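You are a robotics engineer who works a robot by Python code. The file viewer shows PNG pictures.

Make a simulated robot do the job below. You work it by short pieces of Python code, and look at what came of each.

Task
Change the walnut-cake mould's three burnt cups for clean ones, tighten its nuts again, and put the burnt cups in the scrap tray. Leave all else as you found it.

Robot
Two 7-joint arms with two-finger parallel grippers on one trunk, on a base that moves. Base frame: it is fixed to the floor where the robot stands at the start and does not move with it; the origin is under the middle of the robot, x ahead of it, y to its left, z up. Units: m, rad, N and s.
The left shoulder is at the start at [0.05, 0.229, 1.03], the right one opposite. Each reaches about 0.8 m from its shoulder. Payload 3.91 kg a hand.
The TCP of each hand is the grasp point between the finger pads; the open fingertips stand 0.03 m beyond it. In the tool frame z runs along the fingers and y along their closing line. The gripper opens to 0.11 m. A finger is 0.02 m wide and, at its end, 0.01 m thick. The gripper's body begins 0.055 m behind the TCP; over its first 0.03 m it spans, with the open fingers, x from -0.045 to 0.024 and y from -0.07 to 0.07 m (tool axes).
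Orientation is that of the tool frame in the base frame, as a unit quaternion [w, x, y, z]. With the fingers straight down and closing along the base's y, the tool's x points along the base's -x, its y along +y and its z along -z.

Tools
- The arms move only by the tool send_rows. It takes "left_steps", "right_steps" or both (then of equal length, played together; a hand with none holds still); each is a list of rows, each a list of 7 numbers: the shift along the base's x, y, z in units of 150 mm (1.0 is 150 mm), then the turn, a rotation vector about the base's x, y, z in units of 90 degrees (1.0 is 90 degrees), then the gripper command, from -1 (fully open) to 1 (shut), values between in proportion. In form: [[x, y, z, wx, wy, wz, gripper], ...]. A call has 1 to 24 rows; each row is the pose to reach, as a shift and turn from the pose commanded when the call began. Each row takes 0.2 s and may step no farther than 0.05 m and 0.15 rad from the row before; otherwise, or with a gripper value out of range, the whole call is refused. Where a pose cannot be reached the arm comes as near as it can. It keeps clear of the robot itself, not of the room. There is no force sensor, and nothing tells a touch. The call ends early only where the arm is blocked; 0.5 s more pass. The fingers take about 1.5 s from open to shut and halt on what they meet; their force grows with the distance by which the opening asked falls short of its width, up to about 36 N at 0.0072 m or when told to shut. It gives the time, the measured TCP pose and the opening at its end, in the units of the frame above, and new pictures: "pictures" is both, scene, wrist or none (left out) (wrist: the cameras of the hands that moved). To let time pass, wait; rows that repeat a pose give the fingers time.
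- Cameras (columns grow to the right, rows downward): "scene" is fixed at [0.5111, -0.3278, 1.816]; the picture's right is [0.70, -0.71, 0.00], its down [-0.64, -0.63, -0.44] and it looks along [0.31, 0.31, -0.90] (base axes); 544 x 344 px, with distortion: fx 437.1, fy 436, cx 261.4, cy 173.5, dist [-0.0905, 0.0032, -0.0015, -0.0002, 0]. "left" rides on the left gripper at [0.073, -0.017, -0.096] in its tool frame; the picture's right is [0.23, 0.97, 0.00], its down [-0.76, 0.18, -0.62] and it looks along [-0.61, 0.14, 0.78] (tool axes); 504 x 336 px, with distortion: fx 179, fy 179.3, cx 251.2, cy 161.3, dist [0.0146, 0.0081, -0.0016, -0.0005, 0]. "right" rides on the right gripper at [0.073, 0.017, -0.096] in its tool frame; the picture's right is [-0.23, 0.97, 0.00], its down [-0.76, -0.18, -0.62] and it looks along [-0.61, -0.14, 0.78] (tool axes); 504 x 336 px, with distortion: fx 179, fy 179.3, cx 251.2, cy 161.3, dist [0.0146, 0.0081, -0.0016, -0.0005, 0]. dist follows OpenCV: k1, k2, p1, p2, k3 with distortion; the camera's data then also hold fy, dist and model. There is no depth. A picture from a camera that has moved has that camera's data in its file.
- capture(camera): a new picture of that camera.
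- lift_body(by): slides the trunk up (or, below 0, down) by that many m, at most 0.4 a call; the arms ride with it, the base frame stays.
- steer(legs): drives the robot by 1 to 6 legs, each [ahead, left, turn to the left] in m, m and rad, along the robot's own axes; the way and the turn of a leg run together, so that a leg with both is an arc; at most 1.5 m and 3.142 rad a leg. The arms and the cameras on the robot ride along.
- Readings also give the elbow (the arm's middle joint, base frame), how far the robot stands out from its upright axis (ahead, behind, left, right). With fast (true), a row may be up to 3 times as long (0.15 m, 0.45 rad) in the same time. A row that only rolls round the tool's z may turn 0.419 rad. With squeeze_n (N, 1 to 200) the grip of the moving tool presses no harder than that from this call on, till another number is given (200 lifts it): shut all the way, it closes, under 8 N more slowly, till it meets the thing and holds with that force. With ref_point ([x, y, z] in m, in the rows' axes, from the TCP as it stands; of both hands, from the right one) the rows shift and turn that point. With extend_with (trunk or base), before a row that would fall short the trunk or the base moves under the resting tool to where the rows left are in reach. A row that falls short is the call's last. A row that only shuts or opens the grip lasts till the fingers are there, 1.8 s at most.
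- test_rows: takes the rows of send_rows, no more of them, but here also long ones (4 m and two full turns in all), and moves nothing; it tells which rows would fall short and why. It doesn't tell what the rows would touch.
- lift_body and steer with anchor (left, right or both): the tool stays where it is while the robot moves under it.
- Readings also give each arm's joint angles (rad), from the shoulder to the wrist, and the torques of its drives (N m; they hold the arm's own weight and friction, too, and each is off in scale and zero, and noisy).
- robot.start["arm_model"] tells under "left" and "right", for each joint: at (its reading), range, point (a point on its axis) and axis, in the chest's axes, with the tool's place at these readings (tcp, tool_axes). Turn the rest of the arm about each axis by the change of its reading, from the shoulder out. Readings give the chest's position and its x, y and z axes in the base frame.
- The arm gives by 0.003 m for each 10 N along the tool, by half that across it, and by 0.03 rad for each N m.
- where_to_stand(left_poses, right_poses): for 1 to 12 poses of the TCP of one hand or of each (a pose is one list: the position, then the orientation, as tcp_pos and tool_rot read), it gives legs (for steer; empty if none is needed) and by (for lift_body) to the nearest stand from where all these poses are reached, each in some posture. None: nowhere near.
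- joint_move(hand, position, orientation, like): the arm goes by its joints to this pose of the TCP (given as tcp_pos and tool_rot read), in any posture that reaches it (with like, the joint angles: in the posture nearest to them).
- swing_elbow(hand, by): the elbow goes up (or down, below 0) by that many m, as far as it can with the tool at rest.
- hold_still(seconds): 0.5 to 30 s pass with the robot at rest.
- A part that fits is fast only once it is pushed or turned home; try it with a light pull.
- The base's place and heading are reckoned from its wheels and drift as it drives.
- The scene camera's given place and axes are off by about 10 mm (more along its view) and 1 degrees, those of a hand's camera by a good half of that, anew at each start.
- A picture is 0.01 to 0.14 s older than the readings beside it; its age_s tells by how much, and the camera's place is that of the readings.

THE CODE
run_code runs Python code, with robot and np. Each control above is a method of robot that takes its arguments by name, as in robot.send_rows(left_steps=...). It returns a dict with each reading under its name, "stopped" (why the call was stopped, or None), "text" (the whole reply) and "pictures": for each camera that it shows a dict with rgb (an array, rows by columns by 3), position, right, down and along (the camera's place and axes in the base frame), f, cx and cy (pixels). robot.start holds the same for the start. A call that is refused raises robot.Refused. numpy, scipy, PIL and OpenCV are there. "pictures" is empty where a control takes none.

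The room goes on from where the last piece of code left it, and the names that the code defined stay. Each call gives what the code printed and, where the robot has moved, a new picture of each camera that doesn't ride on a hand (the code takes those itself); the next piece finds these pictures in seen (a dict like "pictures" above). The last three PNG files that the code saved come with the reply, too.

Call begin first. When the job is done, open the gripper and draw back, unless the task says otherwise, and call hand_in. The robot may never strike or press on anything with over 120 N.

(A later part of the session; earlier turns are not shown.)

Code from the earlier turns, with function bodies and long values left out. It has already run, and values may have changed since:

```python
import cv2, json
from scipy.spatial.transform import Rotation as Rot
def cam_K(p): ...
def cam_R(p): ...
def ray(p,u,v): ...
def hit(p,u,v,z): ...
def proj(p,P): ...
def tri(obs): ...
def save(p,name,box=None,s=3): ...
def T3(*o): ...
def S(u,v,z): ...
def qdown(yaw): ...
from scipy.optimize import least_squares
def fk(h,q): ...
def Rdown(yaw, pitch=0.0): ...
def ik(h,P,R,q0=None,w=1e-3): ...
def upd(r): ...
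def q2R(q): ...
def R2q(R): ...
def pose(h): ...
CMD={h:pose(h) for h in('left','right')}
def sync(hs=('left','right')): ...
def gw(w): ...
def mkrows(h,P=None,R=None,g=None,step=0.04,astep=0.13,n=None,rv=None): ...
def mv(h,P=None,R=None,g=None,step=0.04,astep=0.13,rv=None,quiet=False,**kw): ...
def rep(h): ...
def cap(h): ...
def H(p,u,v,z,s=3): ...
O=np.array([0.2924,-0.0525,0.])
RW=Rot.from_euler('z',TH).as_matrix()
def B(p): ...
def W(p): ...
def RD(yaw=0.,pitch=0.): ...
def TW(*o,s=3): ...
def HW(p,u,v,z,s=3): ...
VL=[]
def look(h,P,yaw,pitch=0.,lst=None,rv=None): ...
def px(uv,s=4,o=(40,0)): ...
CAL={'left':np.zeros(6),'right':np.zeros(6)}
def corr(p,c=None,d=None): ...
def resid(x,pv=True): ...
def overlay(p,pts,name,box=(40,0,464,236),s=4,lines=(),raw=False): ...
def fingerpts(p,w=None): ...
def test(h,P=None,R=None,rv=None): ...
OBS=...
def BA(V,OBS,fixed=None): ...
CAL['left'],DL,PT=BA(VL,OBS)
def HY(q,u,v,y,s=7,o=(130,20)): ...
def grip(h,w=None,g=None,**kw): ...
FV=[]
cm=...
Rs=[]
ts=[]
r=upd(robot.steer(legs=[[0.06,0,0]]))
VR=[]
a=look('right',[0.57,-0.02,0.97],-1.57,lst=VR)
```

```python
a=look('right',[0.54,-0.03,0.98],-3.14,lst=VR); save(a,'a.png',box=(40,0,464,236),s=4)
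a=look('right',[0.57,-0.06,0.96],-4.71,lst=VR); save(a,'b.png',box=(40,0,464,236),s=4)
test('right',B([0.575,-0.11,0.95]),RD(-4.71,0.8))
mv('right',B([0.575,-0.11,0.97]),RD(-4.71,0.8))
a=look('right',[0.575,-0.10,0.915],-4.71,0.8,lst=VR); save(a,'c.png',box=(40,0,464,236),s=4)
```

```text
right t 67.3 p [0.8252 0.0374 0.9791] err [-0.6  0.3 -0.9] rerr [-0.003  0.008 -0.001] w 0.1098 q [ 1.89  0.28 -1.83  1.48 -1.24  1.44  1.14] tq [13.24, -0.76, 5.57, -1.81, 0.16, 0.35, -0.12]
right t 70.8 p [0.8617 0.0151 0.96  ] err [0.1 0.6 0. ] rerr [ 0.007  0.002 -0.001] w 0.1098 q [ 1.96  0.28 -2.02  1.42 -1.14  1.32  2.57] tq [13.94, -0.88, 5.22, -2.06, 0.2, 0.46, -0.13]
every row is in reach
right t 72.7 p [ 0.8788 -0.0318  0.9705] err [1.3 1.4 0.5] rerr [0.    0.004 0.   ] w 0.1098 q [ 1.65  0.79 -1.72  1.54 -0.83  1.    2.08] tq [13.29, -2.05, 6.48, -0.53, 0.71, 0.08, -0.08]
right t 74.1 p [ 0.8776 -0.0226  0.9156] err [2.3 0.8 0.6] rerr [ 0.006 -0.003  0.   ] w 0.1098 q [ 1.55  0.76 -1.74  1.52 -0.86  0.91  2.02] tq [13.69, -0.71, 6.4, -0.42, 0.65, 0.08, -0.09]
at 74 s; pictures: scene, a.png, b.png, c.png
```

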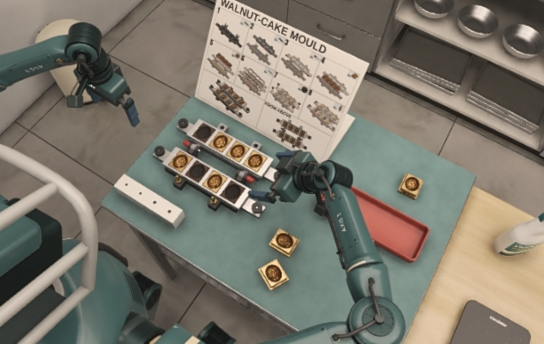

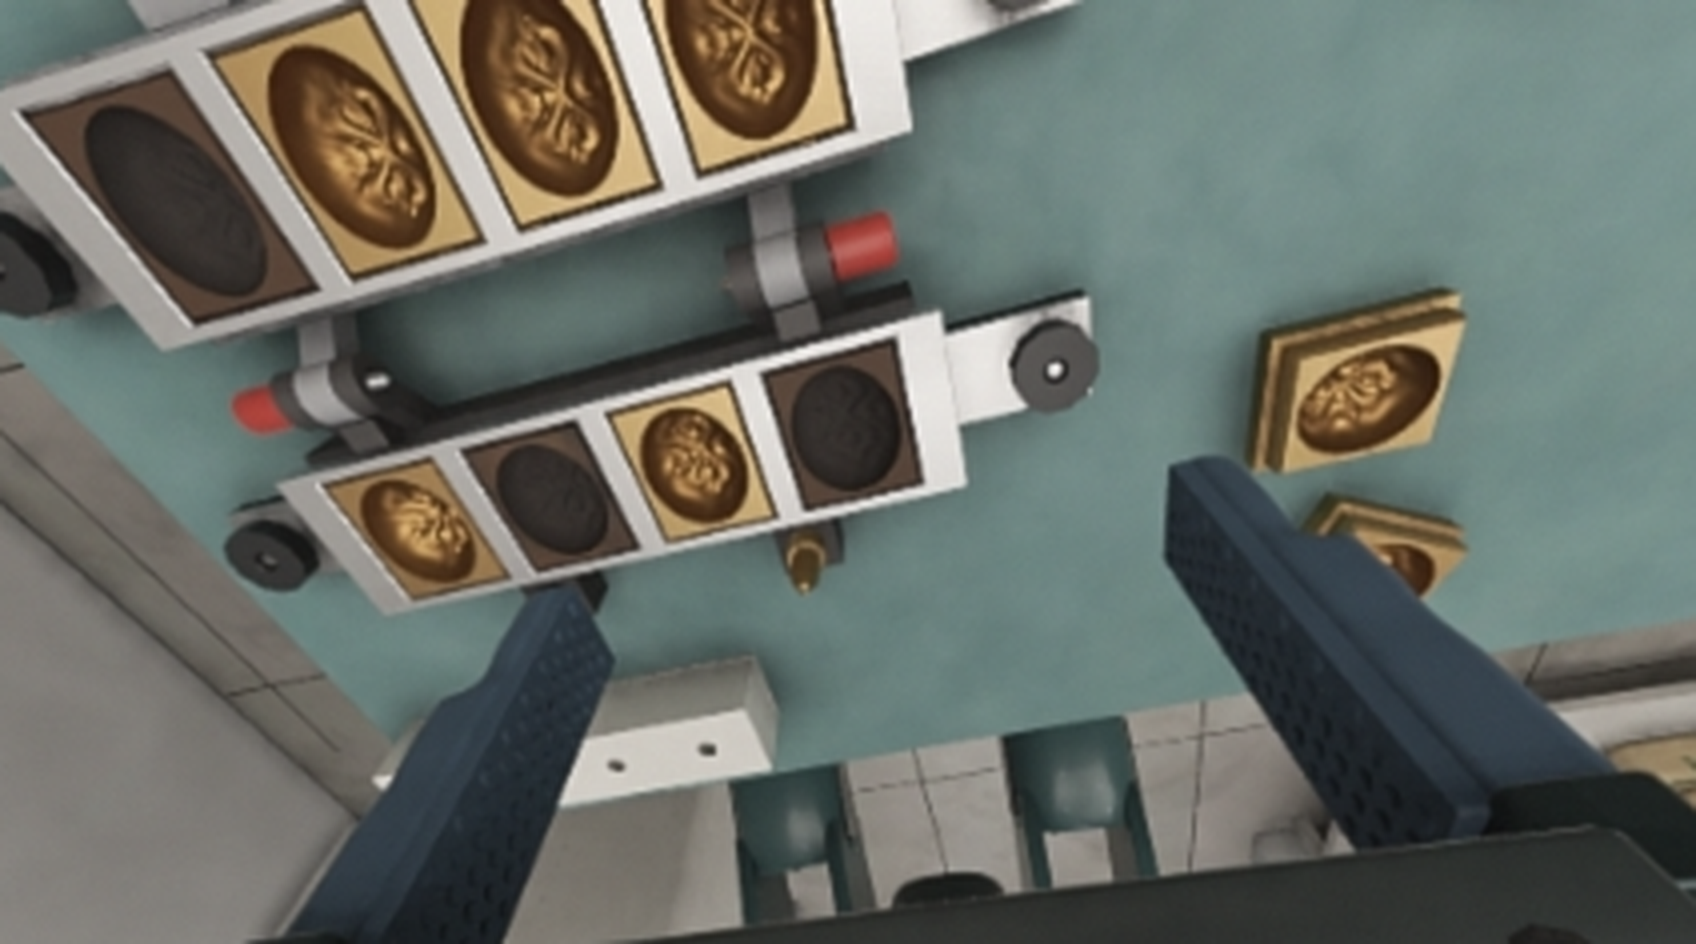

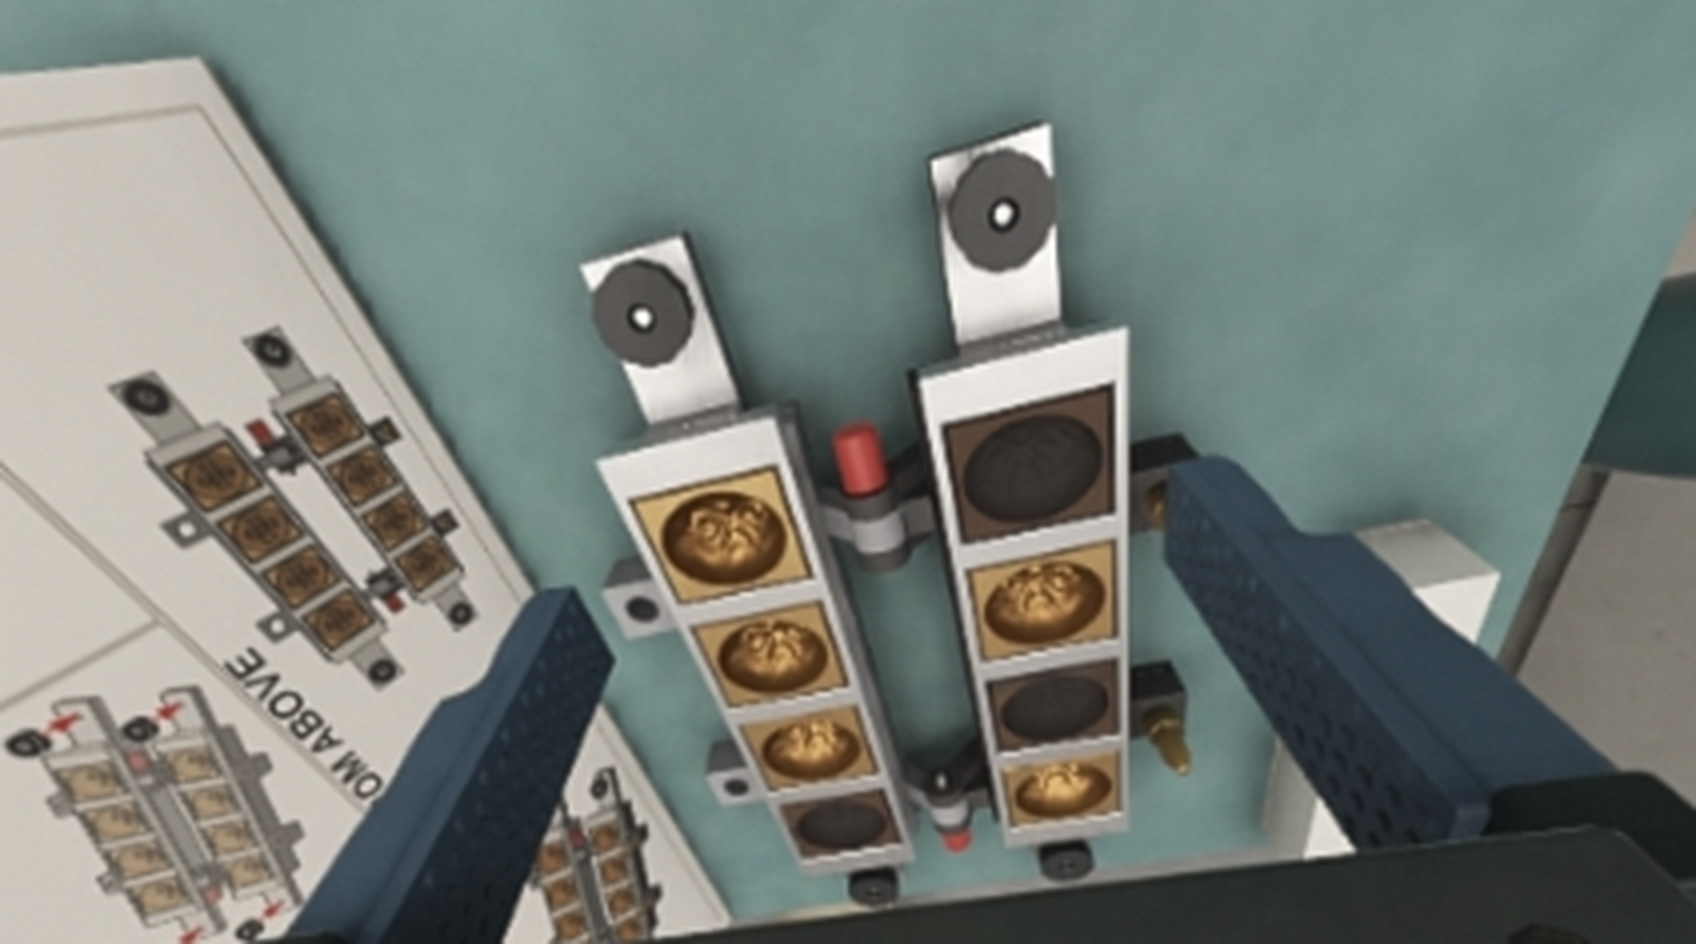

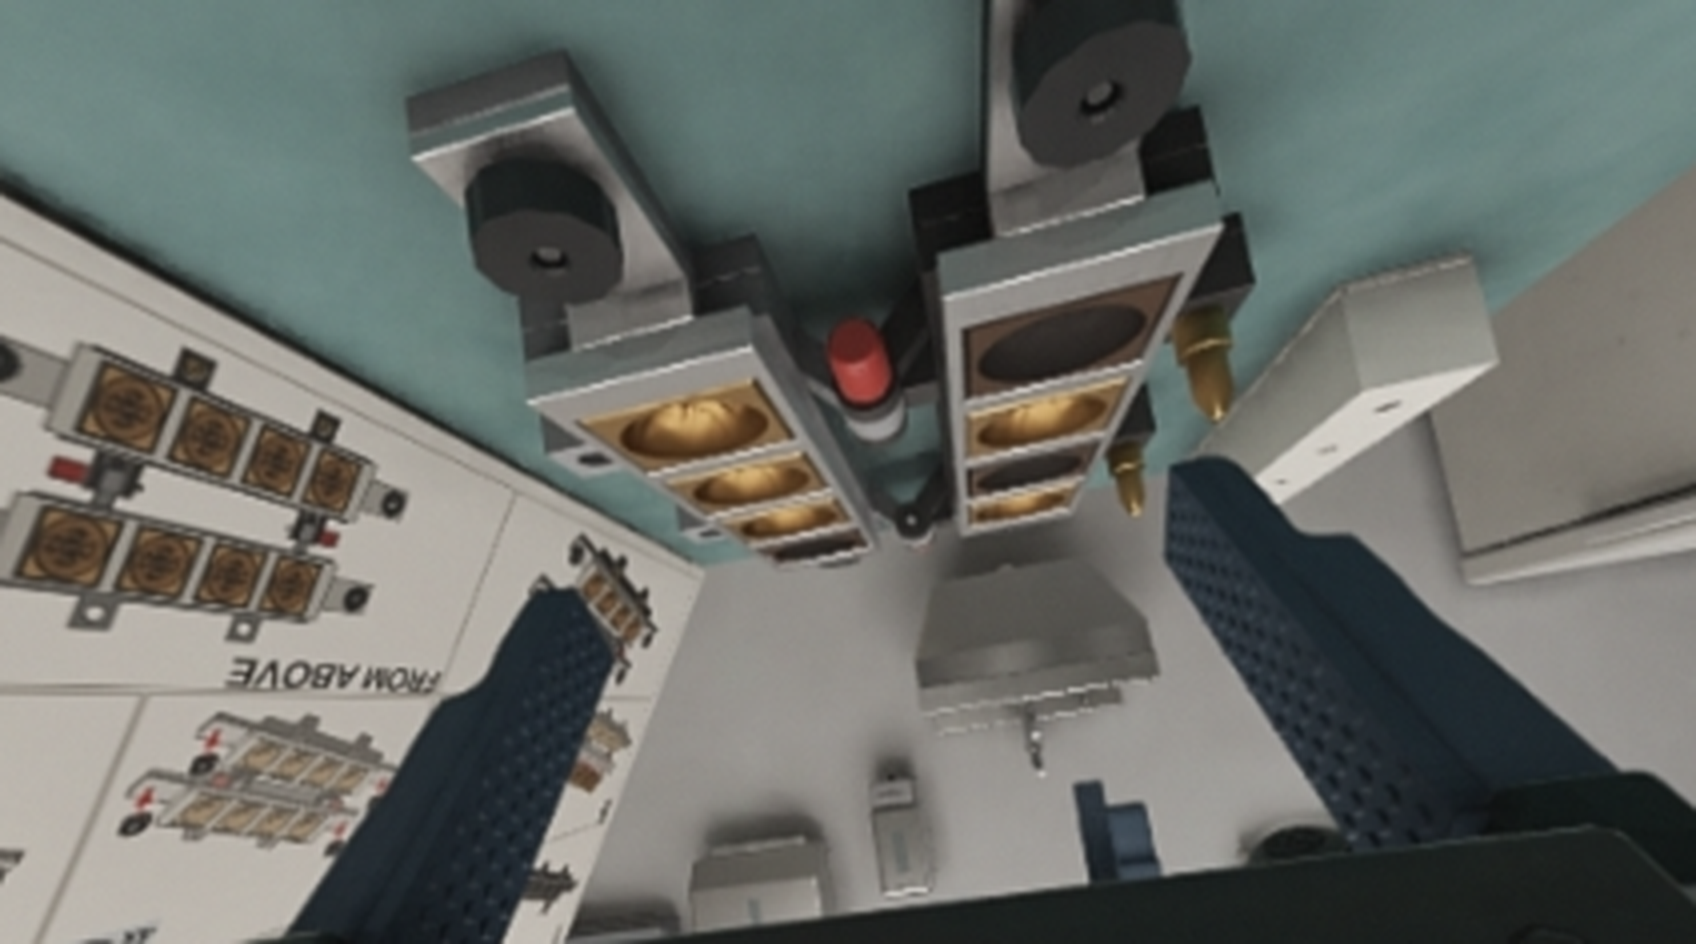

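```python
OBSR=[dict(nutNR=(1029,333),nutFR=(1050,595),N_Rn=(1152,197),N_Rf=(1147,407),F_Rf=(1144,647),N4nr=(1208,200),N4nl=(1385,149),N4fl=(1347,345),N4fr=(1196,384),N3nr=(1428,135),N3nl=(1637,70),N3fl=(1553,293),N3fr=(1386,334),lugR=(1589,577),tNRn=(970,283),tNRf=(982,381)),
dict(nutNR=(631,381),nutFR=(748,650),N_Rn=(701,244),N_Rf=(774,460),F_Rf=(856,703),F_Rn=(818,580),N4nr=(762,243),N4nl=(938,193),N4fl=(964,398),N4fr=(814,435),N3nr=(977,180),N3nl=(1172,120),N3fl=(1165,346),N3fr=(1002,389),N2nr=(1218,106),N2nl=(1442,34),N2fl=(1388,291),N2fr=(1203,339),lugR=(1017,685),tNRn=(573,329)),
dict(nutNR=(781,586),nutFR=(1051,529),N_Rn=(673,538),N_Rf=(831,501),F_Rn=(962,473),F_Rf=(1144,432),N3nl=(517,163),N3fl=(702,107),N3fr=(754,294),N3nr=(594,339),N4nl=(613,372),N4fl=(770,332),N4fr=(806,467),N4nr=(667,499),N2nr=(495,118),N2fr=(684,52),lugR=(1194,182),hole4=(82,171)),
dict(nutNR=(1054,370),nutNL=(266,560),N_Rf=(941,310),N_Rn=(967,484),N_Lf=(277,486),N_Ln=(384,613),F_Rn=(912,131),N4fl=(763,373),N4fr=(897,338),N4nr=(924,481),N4nl=(803,510),N3fl=(607,414),N3fr=(734,383),N3nr=(777,517),N3nl=(666,542),N2fl=(461,451),N2fr=(578,421),N2nr=(640,548),N2nl=(536,572),hole4=(708,749),hole3=(616,766),tNRf=(1088,297)),
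dict(nutNR=(1003,214),nutFR=(642,316),N_Rn=(1128,326),N_Rf=(919,379),F_Rn=(776,418),F_Rf=(597,461),N_Ln=(1127,829),N_Lf=(1004,846),N4nr=(1115,381),N4fr=(943,423),N4fl=(959,547),N4nl=(1116,513),N3nr=(1117,537),N3fr=(965,570),N3fl=(980,663),N3nl=(1118,637),lugR=(642,608),tNRn=(1049,124),tNRf=(931,160),tFRf=(581,266),tFRn=(682,235),nutNL=(1066,861)),
dict(nutNR=(1100,94),nutFR=(548,254),N_Rn=(1222,222),N_Rf=(944,298),F_Rn=(752,344),F_Rf=(529,402),tFRf=(413,158),tFRn=(573,107),hole4=(1387,407),hole3=(1327,449),N4nr=(1185,272),N4fr=(964,328),lugR=(594,459),N_Lf=(962,535))]
CAL['right'],DR,PR=BA(VR,OBSR)
for n in PR: print(n,PR[n].round(4),((PR[n]-PT[n])*1000).round(1) if n in PT else '')
for p in VR:
    P,R=p['tcp']; print((R.T@(np.array(p['position'])-P)*1000).round(1), (R.T@cam_R(p))[:,2].round(4),(R.T@cam_R(p))[:,0].round(4))
for n in PT:
    if n[0]=='N' and '_' not in n: print(n,PT[n].round(4))
```

```text
cal [-0.004  -0.0062  0.0062 -0.0025  0.0009 -0.0048]
[[-0.1 -0.  -0.3 -0.6  0.6 -0.5]
 [ 0.   0.  -0.1  0.  -0.1 -0.5]
 [ 0.1 -0.4  0.7 -1.5 -0.2  0.4]
 [ 0.2  0.2  0.8  0.2 -0.3 -0.2]
 [-0.3 -0.  -0.4 -0.3  0.6  1.6]
 [ 0.1  0.1 -0.1 -0.   0.1 -0.1]]
rms px 5.068704218711801
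sd [0.0006 0.0008 0.0011 0.0022 0.0031 0.0026] [0.0005 0.0005 0.0014]
F_Rf [ 0.6559 -0.0547  0.8314] [ 1.5 -1.3 -1.3]
F_Rn [ 0.597  -0.0559  0.8307] [ 0.5 -1.4 -1.8]
N2fl [0.5433 0.1106 0.8318] [-0.2  0.2 -1.8]
N2fr [0.5446 0.0661 0.8315] [ 0.2 -0.9 -1.5]
N2nl [0.4928 0.1089 0.8315] [-0.1 -0.2 -0.5]
N2nr [0.4937 0.0645 0.8317] [-0.2 -0.9 -0.9]
N3fl [0.5447 0.0558 0.8318] [ 0.2 -0.7 -1.1]
N3fr [0.5454 0.012  0.8318] [-0.2 -0.7 -0.9]
N3nl [0.4939 0.0549 0.8313] [-0.1 -0.4 -0.6]
N3nr [0.4949 0.0104 0.8311] [-0.1 -1.  -1.8]
N4fl [0.5462 0.0014 0.8315] [ 0.5 -1.4 -1.1]
N4fr [ 0.5469 -0.043   0.8318] [ 0.1 -1.7 -0.6]
N4nl [4.955e-01 7.000e-04 8.309e-01] [ 0.3 -0.6 -2.6]
N4nr [ 0.4959 -0.0438  0.8313] [-0.4 -1.3 -2.1]
N_Lf [0.5457 0.1795 0.831 ] [ 0.   0.9 -1.6]
N_Ln [0.4878 0.1783 0.831 ] [ 0.4  1.1 -1.3]
N_Rf [ 0.5518 -0.0574  0.8313] [ 0.9 -2.  -2. ]
N_Rn [ 0.4923 -0.0587  0.8307] [-0.1 -2.2 -2.2]
hole3 [0.3883 0.1212 0.8378] [-2.2  1.3 -2. ]
hole4 [0.3903 0.0743 0.8384] [-0.9 -0.7 -1.3]
lugR [0.6707 0.0096 0.8199] [ 1.4 -0.5 -1.5]
nutFR [ 0.6274 -0.0902  0.8229] [ 1.2 -1.4 -0.9]
nutNL [0.5148 0.2183 0.8187] [-1.3  6.1 -5.9]
nutNR [ 0.5227 -0.0925  0.8228] [ 0.6 -2.  -2. ]
tFRf [ 0.6433 -0.1042  0.8102] 
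tFRn [ 0.6116 -0.1053  0.8102] 
tNRf [ 0.5391 -0.107   0.8097] 
tNRn [ 0.5076 -0.1077  0.8102] 
[ 72.7  17.3 -95.5] [-0.6098 -0.14    0.7801] [-0.2251  0.9744 -0.0012]
[ 72.7  17.2 -94.9] [-0.608  -0.1417  0.7811] [-2.268e-01  9.740e-01  2.000e-04]
[ 74.3  17.7 -95.6] [-0.6078 -0.142   0.7813] [-0.2274  0.9738  0.    ]
[ 73.   16.3 -96.2] [-0.6057 -0.1389  0.7836] [-0.2255  0.9743 -0.0017]
[ 71.2  16.9 -95.7] [-0.6067 -0.1425  0.782 ] [-2.287e-01  9.735e-01 -1.000e-04]
[ 73.3  17.6 -96.3] [-0.6062 -0.1401  0.7828] [-0.2271  0.9739 -0.0016]
N1fl [0.5423 0.1639 0.8328]
N1fr [0.5431 0.1204 0.833 ]
N1nl [0.492  0.1627 0.8324]
N1nr [0.4929 0.1193 0.8325]
N2fl [0.5435 0.1104 0.8336]
N2fr [0.5444 0.067  0.833 ]
N2nl [0.4929 0.1091 0.8321]
N2nr [0.4939 0.0654 0.8326]
N3fl [0.5445 0.0566 0.8329]
N3fr [0.5455 0.0127 0.8327]
N3nl [0.4941 0.0553 0.8319]
N3nr [0.495  0.0114 0.833 ]
N4fl [0.5456 0.0028 0.8327]
N4fr [ 0.5468 -0.0413  0.8324]
N4nl [0.4952 0.0013 0.8336]
N4nr [ 0.4963 -0.0424  0.8334]
at 74 s; pictures: none, as the robot has not moved
```

```python
G0=dict(hx=.052,fw=.0292,fl=.117,wx=.0253,wy=.0218,pit=.054,zt=.8325,ny=.1515,zs=.8245,tw=.0155,ty=.166,ztab=.812,lx=.097,ly=.054,zl=.8214)
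def mpt(n,G):
    if n.startswith('nut'): return [(-1 if n[3]=='N' else 1)*G['hx'],(1 if n[4]=='L' else -1)*G['ny'],G['zs']]
    if n.startswith('lug'): return [G['lx'],(1 if n[3]=='L' else -1)*G['ly'],G['zl']]
    if n[0]=='t':
        side=-1 if 'R' in n else 1
        return [(-1 if n[1]=='N' else 1)*G['hx']+(-1 if n[-1]=='n' else 1)*G['tw'],side*G['ty'],G['ztab']]
    if n[1]=='_': return [(-1 if n[0]=='N' else 1)*G['hx']+(-1 if n[3]=='n' else 1)*G['fw'],(1 if n[2]=='L' else -1)*G['fl'],G['zt']]
    if n[0] in'NF': return [(-1 if n[0]=='N' else 1)*G['hx']+(-1 if n[2]=='n' else 1)*G['wx'],(2.5-int(n[1]))*G['pit']+(1 if n[3]=='l' else -1)*G['wy'],G['zt']]
    return None
def M2W(P,m):
    P=np.atleast_2d(np.array(P,float)); c,s=np.cos(m[2]),np.sin(m[2])
    return np.c_[m[0]+c*P[:,0]-s*P[:,1],m[1]+s*P[:,0]+c*P[:,1],P[:,2]]
def Bm(P): return O+np.atleast_2d(P)@RW.T
gk=list(G0); VV=VL+VR; OO=OBS+OBSR; nv=len(VV)
def res(x,show=False):
    G=dict(zip(gk,x[18:18+len(gk)])); D=x[18+len(gk):].reshape(nv,6); out=[]
    for i,(p,o) in enumerate(zip(VV,OO)):
        L=p['hand']=='left'; q=corr(p,x[:6] if L else x[6:12],D[i]); m=x[12:15] if L else x[15:18]
        ks=[k for k in o if not k.startswith('hole')]
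        e=proj(q,Bm(M2W([mpt(k,G) for k in ks],m)))-np.array([px(o[k]) for k in ks]); out.append(e.ravel()/0.3)
        if show:
            for k,ee in zip(ks,e):
                if np.linalg.norm(ee)>0.9: print(i,k,ee.round(1))
    out.append((D/np.array([.0005]*3+[.0012]*3)).ravel()); out.append(x[:12]/np.array(([.006]*3+[.012]*3)*2))
    return np.concatenate(out)
x0=np.r_[CAL['left'],CAL['right'],[.571,.062,.02]*2,[G0[k] for k in gk],np.zeros(6*nv)]
s=least_squares(res,x0,loss='soft_l1',x_scale=.001); res(s.x,True)
cov=np.linalg.inv(s.jac.T@s.jac); sd=np.sqrt(np.diag(cov))
print(s.x[:6].round(4),s.x[6:12].round(4),sd[:12].round(4)); print(s.x[12:18].round(4)); G=dict(zip(gk,s.x[18:18+len(gk)])); print({k:round(v,4) for k,v in G.items()})
print((s.x[18+len(gk):].reshape(nv,6)*1000).round(1))
CAL['left']=s.x[:6].copy();CAL['right']=s.x[6:12].copy();MP=s.x[15:18].copy()
```

```text
6 F_Lf [1.1 0. ]
7 F_Ln [-1.2  0.2]
7 F_Lf [0.3 1. ]
8 lugR [-74.6  13.2]
9 N2fl [-1.   0.2]
11 N3fr [-0.7 -0.6]
12 N4fl [ 1.  -0.6]
[-0.0041 -0.0062 -0.0014 -0.0084 -0.0077  0.0035] [-0.0037 -0.0058  0.0067 -0.0026  0.     -0.004 ] [0.0005 0.0006 0.0011 0.0014 0.002  0.0018 0.0006 0.0007 0.001  0.0016
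 0.0028 0.0025]
[0.5711 0.0618 0.0198 0.5715 0.0608 0.0218]
{'hx': np.float64(0.0519), 'fw': np.float64(0.0293), 'fl': np.float64(0.1175), 'wx': np.float64(0.0253), 'wy': np.float64(0.0219), 'pit': np.float64(0.054), 'zt': np.float64(0.8325), 'ny': np.float64(0.152), 'zs': np.float64(0.8242), 'tw': np.float64(0.0157), 'ty': np.float64(0.1666), 'ztab': np.float64(0.8115), 'lx': np.float64(0.0974), 'ly': np.float64(0.0539), 'zl': np.float64(0.8213)}
[[-0.9 -0.1  0.2 -0.1  0.7 -1.1]
 [ 0.1 -0.5  0.1 -0.7  0.  -0.4]
 [-0.5 -0.2 -0.8  0.   1.3  0.2]
 [ 0.1  0.3 -1.2  0.3 -0.4 -0.5]
 [-0.3  0.2 -0.1  0.6  0.8 -0.2]
 [ 0.2 -0.3  0.  -0.3 -0.4  1.4]
 [ 0.4  0.3  0.1  0.1 -0.5  0.3]
 [ 0.3  0.2  0.4 -1.   0.5  1.6]
 [-0.2  0.4 -0.8 -0.2  0.5 -0.4]
 [ 0.  -0.3 -0.  -0.3 -0.1 -0.3]
 [-0.  -0.7  0.7 -0.7  0.   0.3]
 [ 0.4  0.3  0.6 -0.2 -0.2 -0.1]
 [-0.4 -0.3 -0.4 -0.3  0.3  1.1]
 [ 0.2  0.4  0.1  0.2  0.2 -0.3]]
at 74 s; pictures: none, as the robot has not moved
```

```python
from scipy.ndimage import map_coordinates, gaussian_filter
def _orth(r,a):
    a=np.array(a)/np.linalg.norm(a); r=np.array(r,float); r-=a*(r@a); r/=np.linalg.norm(r); return np.c_[r,np.cross(a,r),a]
NOM={'left':(np.array([.0727,-.0169,-.0962]),_orth([.2272,.9738,0],[-.6072,.1418,.7817])),'right':(np.array([.0727,.0169,-.0960]),_orth([-.2272,.9738,0],[-.6072,-.1418,.7817]))}
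def tcpc(p):
    t,Rc=NOM[p['hand']]; U,_,Vt=np.linalg.svd(cam_R(p)); R=U@Vt@Rc.T
    return np.array(p['position'])-R@t,R
def yawof(R): # yaw in W of a finger-down tool
    y=RW.T@R[:,1]; return np.arctan2(-y[0],y[1])
def gmask(p,pad=3):
    P,R=tcpc(p); q=corr(p); w=p['width']/2; m=np.zeros(p['rgb'].shape[:2],np.uint8)
    for sy in(-1,1):
        for z0,z1,t0,t1 in((.029,.010,.009,.011),(.010,-.05,.016,.025)):
            pts=[P+R@[x,sy*(w+t),z] for x in(-.0105,.0105) for z,tt in((z0,t0),(z1,t1)) for t in(0,tt)]
            cv2.fillConvexPoly(m,cv2.convexHull(proj(q,pts).round().astype(np.int32)),1)
    poly=[[0,260],[70,255],[75,180],[130,182],[130,198],[375,225],[410,225],[504,300],[504,336],[0,336]]
    poly=np.array(poly); 
    if p['hand']=='right': poly=np.array([[0,310],[85,232],[130,232],[375,208],[412,190],[486,195],[504,250],[504,336],[0,336]])
    cv2.fillPoly(m,[poly.astype(np.int32)],1)
    return cv2.dilate(m,np.ones((2*pad+1,2*pad+1),np.uint8))>0
def rect(cx,cy,hx,hy,z,sides='nlfr'):
    c=[[cx-hx,cy-hy,z],[cx-hx,cy+hy,z],[cx+hx,cy+hy,z],[cx+hx,cy-hy,z]]
    return [[c[i],c[(i+1)%4]] for i in range(4) if 'nlfr'[i] in sides]
def ngon(cx,cy,r,z,n=12,a0=0.):
    c=[[cx+r*np.cos(a0-2*np.pi*i/n),cy+r*np.sin(a0-2*np.pi*i/n),z] for i in range(n)]
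    return [[c[i],c[(i+1)%n]] for i in range(n)]
def samples(segs,ds=0.002,trim=0.0012):
    P=[];T=[]
    for a,b in np.array(segs,float):
        L=np.linalg.norm(b-a); tr=min(trim,L/4); n=max(1,int(round((L-2*tr)/ds)))
        for t in (np.arange(n)+.5)/n: P.append(a+(b-a)*(tr+t*(L-2*tr))/L);T.append((b-a)/L)
    return np.array(P),np.array(T)
def efit(ps,model,x0,prior,ranges=(4,2.5,1.5,1.5),pol=None,thr=6,ds=0.002,verbose=True,extra_mask=None,chan=None):
    """model(x)->segments in W. pol: per segment +1 inside brighter (clockwise from above), -1 inside darker, 0 any"""
    if isinstance(ps,dict): ps=[ps]
    x0=np.array(x0,float); x=x0.copy(); prior=np.array(prior,float)
    s0=np.array(model(x0),float); idx=[];tt=[]
    for i,(a,b) in enumerate(s0):
        L=np.linalg.norm(b-a); tr=min(.0015,L/5); n=max(1,int(round((L-2*tr)/ds)))
        for t in (np.arange(n)+.5)/n: idx.append(i);tt.append((tr+t*(L-2*tr))/L)
    idx=np.array(idx);tt=np.array(tt)[:,None]
    po=np.zeros(len(idx)) if pol is None else (np.full(len(idx),pol) if np.isscalar(pol) else np.array(pol)[idx])
    def pts(x):
        s=np.array(model(x),float); a=s[idx,0];b=s[idx,1]; T=b-a; return a+T*tt,T/np.linalg.norm(T,axis=1)[:,None]
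    pre=[]
    for p in ps:
        im=p['rgb'].astype(float); im=im.mean(2) if chan is None else im@np.array(chan,float)
        m=gmask(p)
        if extra_mask is not None: m=m|extra_mask(p)
        pre.append((corr(p),gaussian_filter(im,0.5),m))
    for Rg in ranges:
        data=[]
        for q,im,m in pre:
            P,T=pts(x); uv=proj(q,Bm(P)); t2=proj(q,Bm(P+T*1e-4))-uv; t2/=np.linalg.norm(t2,axis=1)[:,None]
            n2=np.c_[t2[:,1],-t2[:,0]]
            inn=proj(q,Bm(P+np.cross(T,[0,0,1.])*1e-4))-uv; n2*=np.where((n2*inn).sum(1)<0,-1,1)[:,None]
            front=((Bm(P)-q['position'])@q['along'])>0.03
            ok=front&(uv[:,0]>4)&(uv[:,0]<499)&(uv[:,1]>4)&(uv[:,1]<331)
            ok[ok]&=~m[uv[ok,1].round().astype(int),uv[ok,0].round().astype(int)]
            ss=np.arange(-Rg-.5,Rg+.51,.25)
            prof=sum(map_coordinates(im,[(uv[:,1]+k*t2[:,1])[:,None]+n2[:,1:2]*ss,(uv[:,0]+k*t2[:,0])[:,None]+n2[:,0:1]*ss],order=3,mode='nearest') for k in(-.7,0,.7))/3
            g=(prof[:,2:]-prof[:,:-2])/.5; s2=ss[1:-1]
            g=np.where(po[:,None]==0,np.abs(g),g*po[:,None])
            pk=np.zeros_like(g,bool); pk[:,1:-1]=(g[:,1:-1]>=g[:,:-2])&(g[:,1:-1]>g[:,2:])
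            sc=np.where(pk,np.sqrt(np.maximum(g,0))*np.exp(-.5*(s2/Rg)**2),0); j=np.clip(sc.argmax(1),1,g.shape[1]-2); ii=np.arange(len(j))
            ok&=(sc[ii,j]>0)&(g[ii,j]>thr)
            den=g[ii,j-1]-2*g[ii,j]+g[ii,j+1]; off=s2[j]+.25*np.where(np.abs(den)>1e-9,.5*(g[ii,j-1]-g[ii,j+1])/np.where(den==0,1,den),0)
            data.append((q,ok,(uv+n2*off[:,None])[ok],n2[ok]))
        def f(x):
            P,_=pts(x); return np.concatenate([((proj(q,Bm(P[ok]))-tg)*n).sum(1)/.3 for q,ok,tg,n in data if ok.any()]+[(x-x0)/prior])
        s=least_squares(f,x,loss='cauchy',x_scale=prior); x=s.x
    e=s.fun[:-len(x)]*.3
    if verbose: print('efit n',len(e),'med|e|',np.round(np.median(np.abs(e)),2),'inl',np.round(np.mean(np.abs(e)<.6),2),'x',x.round(4))
    efit.q=(len(e),np.median(np.abs(e)),np.mean(np.abs(e)<.6))
    return x
def place(segs,m,dz=0.):
    s=np.array(segs,float); return (M2W(s.reshape(-1,3),m)+[0,0,dz]).reshape(-1,2,3)
def frame_segs(sx):
    s=rect(sx*G['hx'],0,G['fw'],G['fl'],G['zt']); pol=[1]*4
    for i in range(4): s+=rect(sx*G['hx'],(1.5-i)*G['pit'],G['wx'],G['wy'],G['zt']); pol+=[-1]*4
    for sy in(-1,1): s+=rect(sx*G['hx'],sy*(G['ty']-.02),G['tw'],.02,G['ztab'],'nf'+('l' if sy>0 else 'r')); pol+=[1]*3
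    return s,pol
def fit_mould(p,m=None,which=(-1,1),**kw):
    m=MP if m is None else m; S_=[];pol=[]
    for sx in which: a,b=frame_segs(sx);S_+=a;pol+=b
    return efit(p,lambda x:place(S_,x[:3],x[3]),list(m[:3])+[0],[.005,.005,.03,.002],pol=pol,ds=.004,**kw),S_
def show(p,segs,name,center=None,half=(70,50),s=8,pts=()):
    if center is None: box=(40,0,464,236);s=4
    else:
        u,v=proj(corr(p),Bm(center))[0]; u=int(np.clip(u,half[0],504-half[0]));v=int(np.clip(v,half[1],336-half[1])); box=(u-half[0],v-half[1],u+half[0],v+half[1])
    L=[Bm(np.linspace(a,b,4)) for a,b in np.array(segs).reshape(-1,2,3)]
    overlay(p,Bm(pts) if len(pts) else [],name,box=box,s=s,lines=L); return box
for p in VR[:5]:
    x,S_=fit_mould(p)
show(VR[4],place(S_,x[:3],x[3]),'a.png')
im=VR[4]['rgb'].copy(); im[gmask(VR[4])]//=3; im2=FV[1]['rgb'].copy(); im2[gmask(FV[1])]//=3; save(np.hstack([im,im2]),'b.png',s=1.5)
p=FV[2];P,R=tcpc(p); print((proj(corr(p),[P+R@[.01,0,z] for z in(.028,.015,0,-.03,-.035)])-[170,90]+.5)*8)
```

```text
efit n 407 med|e| 0.21 inl 0.98 x [0.5713 0.0598 0.023  0.0017]
efit n 539 med|e| 0.25 inl 0.95 x [5.715e-01 6.080e-02 2.150e-02 4.000e-04]
efit n 358 med|e| 0.24 inl 0.91 x [0.5718 0.0618 0.0216 0.0009]
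efit n 586 med|e| 0.21 inl 0.93 x [5.71e-01 6.05e-02 2.18e-02 2.00e-04]
efit n 671 med|e| 0.2 inl 0.95 x [0.5724 0.0605 0.02   0.0015]
[[729.38859686 349.30833477]
 [734.78440738 423.17586837]
 [742.16678329 524.13967359]
 [762.4581549  801.07879875]
 [766.87273212 861.21124763]]
at 74 s; pictures: a.png, b.png
```

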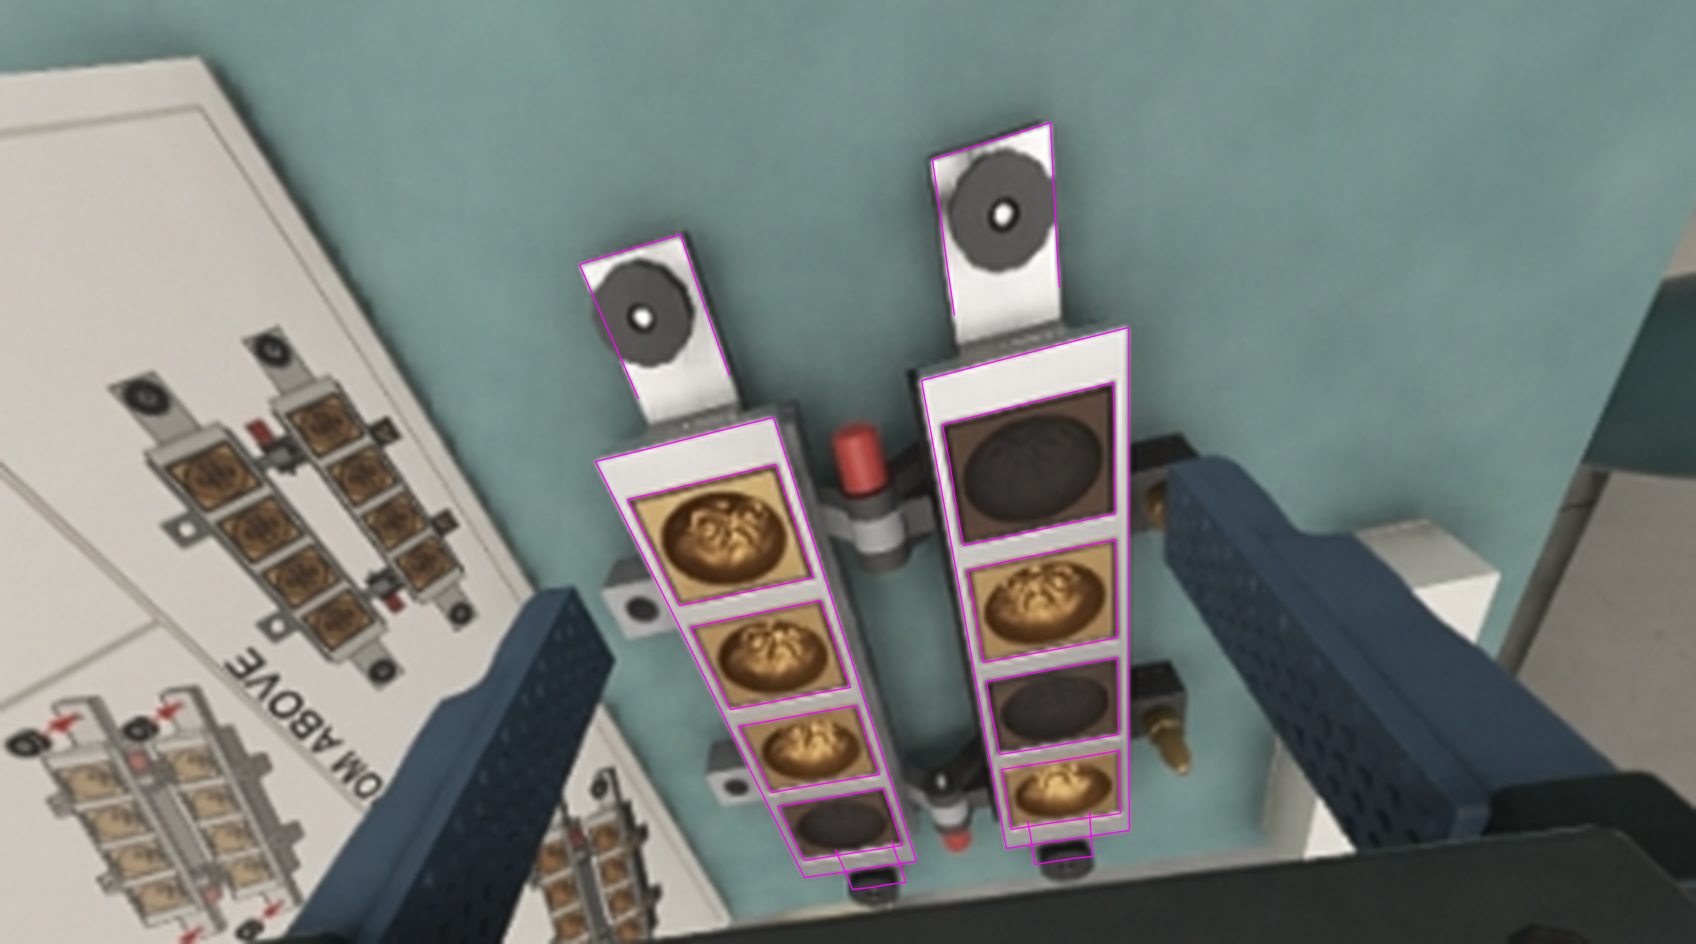

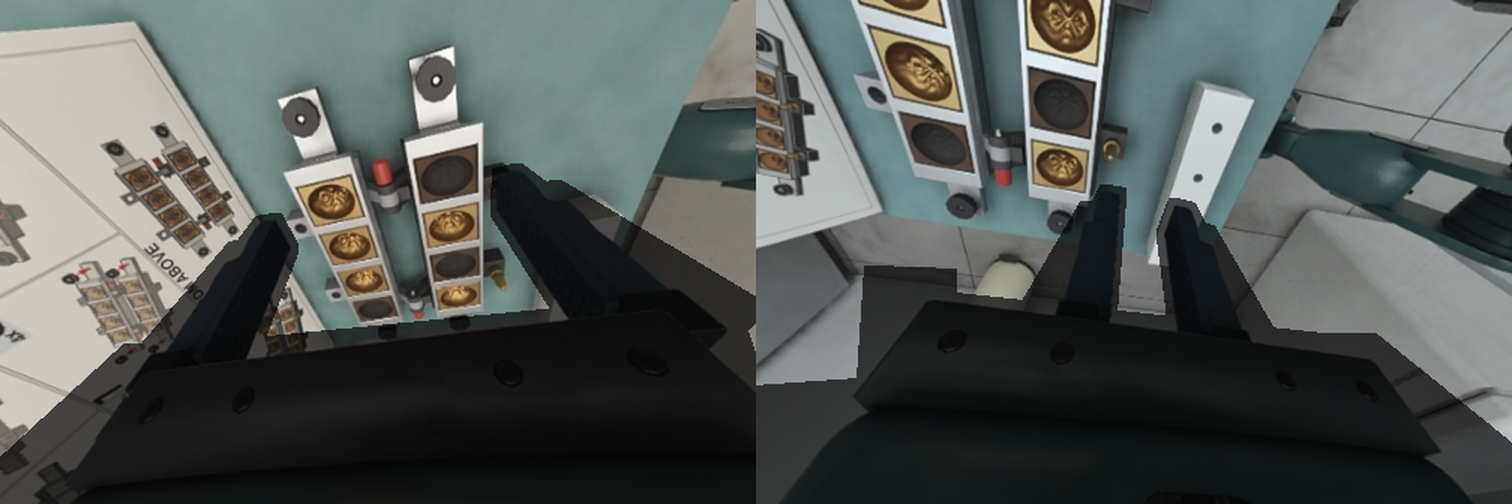

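```python
p=FV[2];P,R=tcpc(p);q=corr(p)
for uv in [(733,349),(822,385),(842,525),(900,558),(945,750),(995,990),(632,345),(593,497),(578,512),(545,660)]:
    d=R.T@ray(q,*px(uv,8,(170,90)));o=R.T@(q['position']-P);print(uv,((o+d*(0.01-o[0])/d[0])*1000).round(1))
def roll(h,ang,dz=0.,astep=0.4,**kw):
    if dz: return mv(h,CMD[h][0]+[0,0,dz],rv=[0,0,ang],astep=min(astep,0.145),**kw)
    return mv(h,rv=[0,0,ang],astep=astep,**kw)
mv('right',B([0.55,-0.18,1.0]),RD(-4.71,0),quiet=True)
mv('right',B([0.48,-0.28,1.02]),quiet=True)
roll('right',4.71,astep=0.35)
def nutW(n,m=None): return M2W(mpt('nut'+n,G),MP if m is None else m)[0]
n=nutW('NL'); print(n)
grip('left',0.045)
mv('left',B([n[0],n[1],0.95]),RD(0,0),quiet=True)
a=look('left',[n[0],n[1],0.88],0)
x,S_=fit_mould(a); print(W(tcpc(a)[0]),nutW('NL',x))
show(a,np.r_[place(S_,x[:3],x[3]),ngon(*nutW('NL',x)[:2],.013,.825+x[3])],'a.png',center=n,half=(100,70),s=7)
```

```text
(733, 349) [10.   0.4 28.2]
(822, 385) [10.   9.  24.7]
(842, 525) [10.   8.8  2.5]
(900, 558) [10.  13.4 -0.7]
(945, 750) [ 10.   13.8 -22.4]
(995, 990) [ 10.   13.7 -42.3]
(632, 345) [10.  -9.6 25.1]
(593, 497) [ 10.  -12.4  -0. ]
(578, 512) [ 10.  -13.5  -2.4]
(545, 660) [ 10.  -15.1 -20. ]
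right t 80.7 p [ 0.8213 -0.2206  1.0197] err [-1.  -0.7 -0.3] rerr [ 0.004 -0.004  0.007] w 0.1098 q [ 1.95  1.08 -1.72  1.92 -1.34  1.68 -2.3 ] tq [9.1, -3.15, 5.77, -1.55, 0.29, 0.43, -0.15]
[0.51628314 0.21162047 0.82420635]
left t 84.4 p [0.7542 0.2689 0.8807] err [4.8 1.3 0.7] rerr [ 0.     0.    -0.002] w 0.045 q [ 1.37  0.82 -1.45  1.79 -1.71  1.58 -2.19] tq [18.95, 0.42, 3.77, 0.03, 0.14, 0.0, -0.13]
efit n 352 med|e| 0.3 inl 0.89 x [ 5.721e-01  6.100e-02  2.070e-02 -3.000e-04]
[0.52127503 0.21213203 0.87986288] [0.51699608 0.2119589  0.82420635]
at 84 s; pictures: scene, a.png
```

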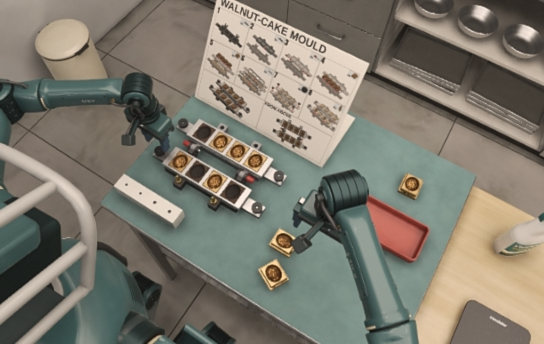

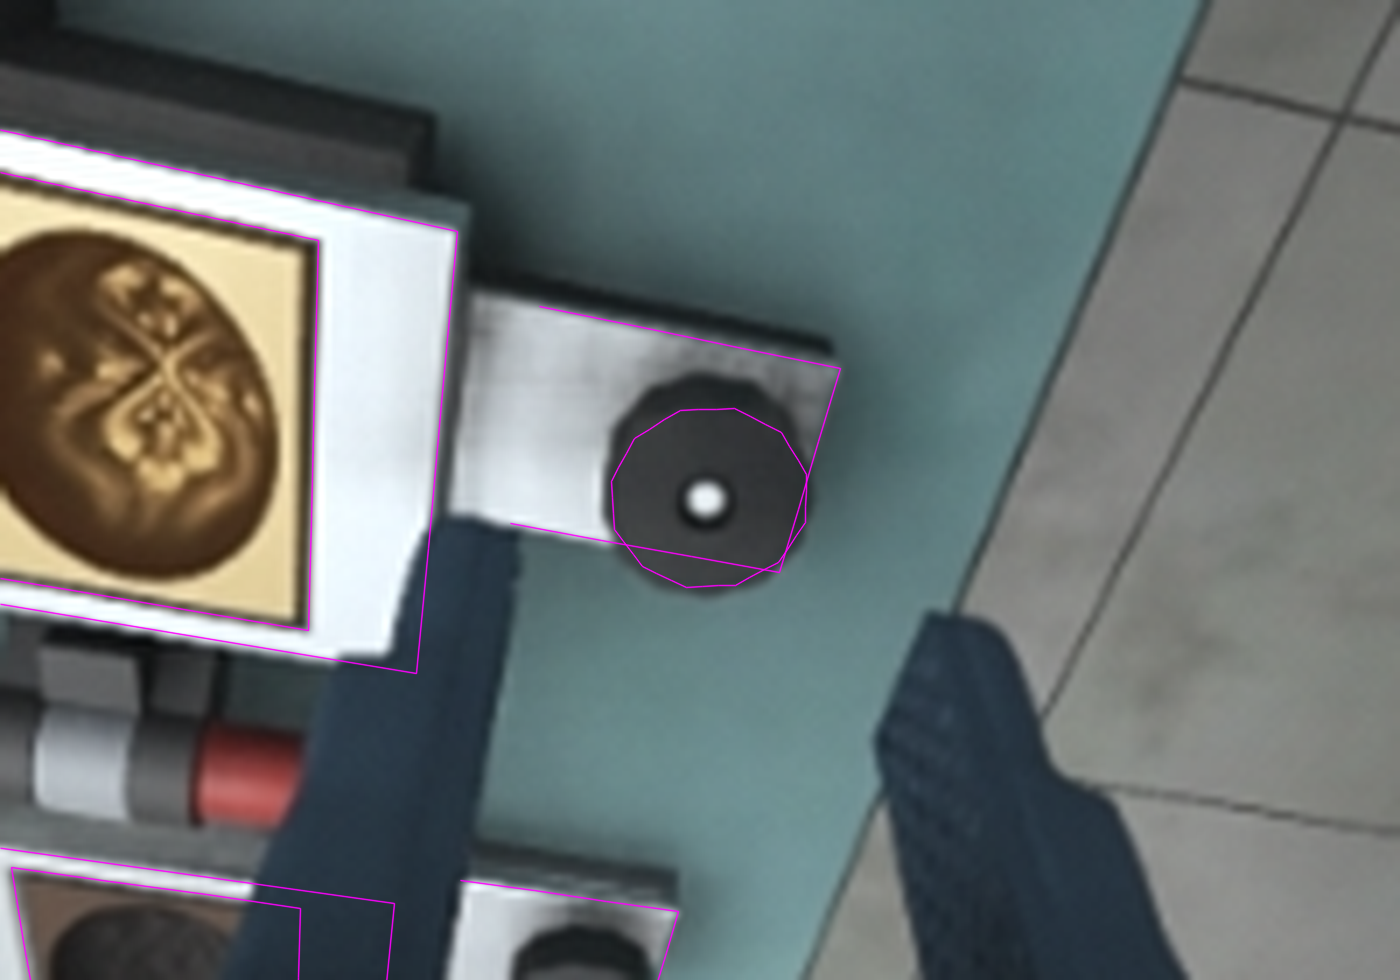

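```python
def nut_segs(p,cx,cy,zt,r=.014,a0=0.,h=.0095,ref=None):
    # silhouette of the disc: top edges on the side away from the camera, bottom edges on the side towards it
    c=W(corr(p)['position']); top=np.array(ngon(cx,cy,r,zt,12,a0)); 
    rx,ry,ra=ref if ref is not None else (cx,cy,a0)
    t0=np.array(ngon(rx,ry,r,zt,12,ra)); mid=t0.mean(1); nrm=mid[:,:2]-[rx,ry]
    face=((c[:2]-mid[:,:2])*nrm).sum(1)>0
    top[face,:,2]-=h; return top
def fit_nut(p,c,zt=.825,a0=None,dzp=.0005,verbose=True,pxy=.003):
    best=None
    for a in (np.arange(4)*np.pi/24 if a0 is None else [a0]):
        x=efit(p,lambda x:nut_segs(p,x[0],x[1],x[2],x[3],x[4],ref=(c[0],c[1],a)),[c[0],c[1],zt,.014,a],[pxy,pxy,dzp,.0005,.15],pol=-1,ds=.001,ranges=(3,2,1.5),verbose=False,thr=4)
        if best is None or efit.q[1]<best[0][1]: best=(efit.q,x)
    if verbose: print('nut',np.round(best[0],2),best[1].round(4),'ang deg',round(np.degrees(best[1][4])%30,1))
    return best[1]
def correct(h,p,target,yaw=None,gain=1.0,pitch=0.):
    P,R=tcpc(p); d=B(target)-P
    if yaw is None: rv=np.cross(R[:,2],[0,0,-1.])
    else: rv=Rot.from_matrix(RD(yaw,pitch)@R.T).as_rotvec()
    return d*gain,rv
def servo(h,tf,yaw=None,tol=.0004,n=4,rtol=.004,step=.02,verbose=True):
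    for i in range(n+1):
        p=cap(h); t=tf(p); d,rv=correct(h,p,t,yaw)
        if verbose: print(' servo',i,'d',(RW.T@d*1000).round(1),'rv',(RW.T@rv*1000).round(0))
        if (np.abs(d).max()<tol and np.abs(rv).max()<rtol) or i==n: return p
        if np.abs(rv).max()<rtol: rv=rv*0
        mv(h,CMD[h][0]+d,rv=rv,step=step,quiet=True)
def track(p,which=(-1,1)):
    global MP
    x,_=fit_mould(p,which=which,verbose=False); 
    if efit.q[2]<.6: print('poor fit',efit.q)
    MP=x[:3].copy(); return x
def at_nut(name,z,which=(-1,1)):
    def tf(p):
        x=track(p,which); n=nutW(name,x); return np.array([n[0],n[1],z+x[3]])
    return tf
x=fit_nut(a,nutW('NL',x))
for p in (VR[4],VR[1],VR[3]): fit_nut(p,nutW('NR'))
fit_nut(VL[5],PT['nutNL']);fit_nut(VL[0],PT['nutNL'])
grip('left',0.038)
p=servo('left',at_nut('NL',0.865),yaw=-0.262)
x=fit_nut(p,nutW('NL'))
show(p,nut_segs(p,*x),'a.png',center=nutW('NL'),half=(70,50),s=8)
```

```text
nut [48.    0.07  1.  ] [0.5174 0.2118 0.825  0.014  0.2993] ang deg 17.1
nut [48.    0.08  1.  ] [ 0.5235 -0.0916  0.825   0.0139  0.2756] ang deg 15.8
nut [48.    0.05  1.  ] [ 0.5233 -0.0921  0.825   0.0139  0.2893] ang deg 16.6
nut [48.    0.11  1.  ] [ 0.5222 -0.0927  0.825   0.014   0.2842] ang deg 16.3
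nut [43.    0.06  1.  ] [ 0.516   0.2131  0.825   0.014  -0.2258] ang deg 17.1
nut [48.    0.08  0.96] [0.5174 0.2131 0.825  0.014  0.2754] ang deg 15.8
 servo 0 d [ -4.3  -0.2 -15.2] rv [  -1.    2. -261.]
 servo 1 d [1.9 1.2 1.4] rv [-1.  1.  3.]
 servo 2 d [ 0.8 -0.2  0.1] rv [ 1.  2. -0.]
 servo 3 d [-0.7 -0.3  0.6] rv [-0.  1. -1.]
 servo 4 d [ 0.3  0.4 -0.4] rv [-1.  2. -1.]
nut [40.    0.12  0.95] [0.5174 0.2121 0.8251 0.0142 0.2585] ang deg 14.8
at 87 s; pictures: scene, a.png
```

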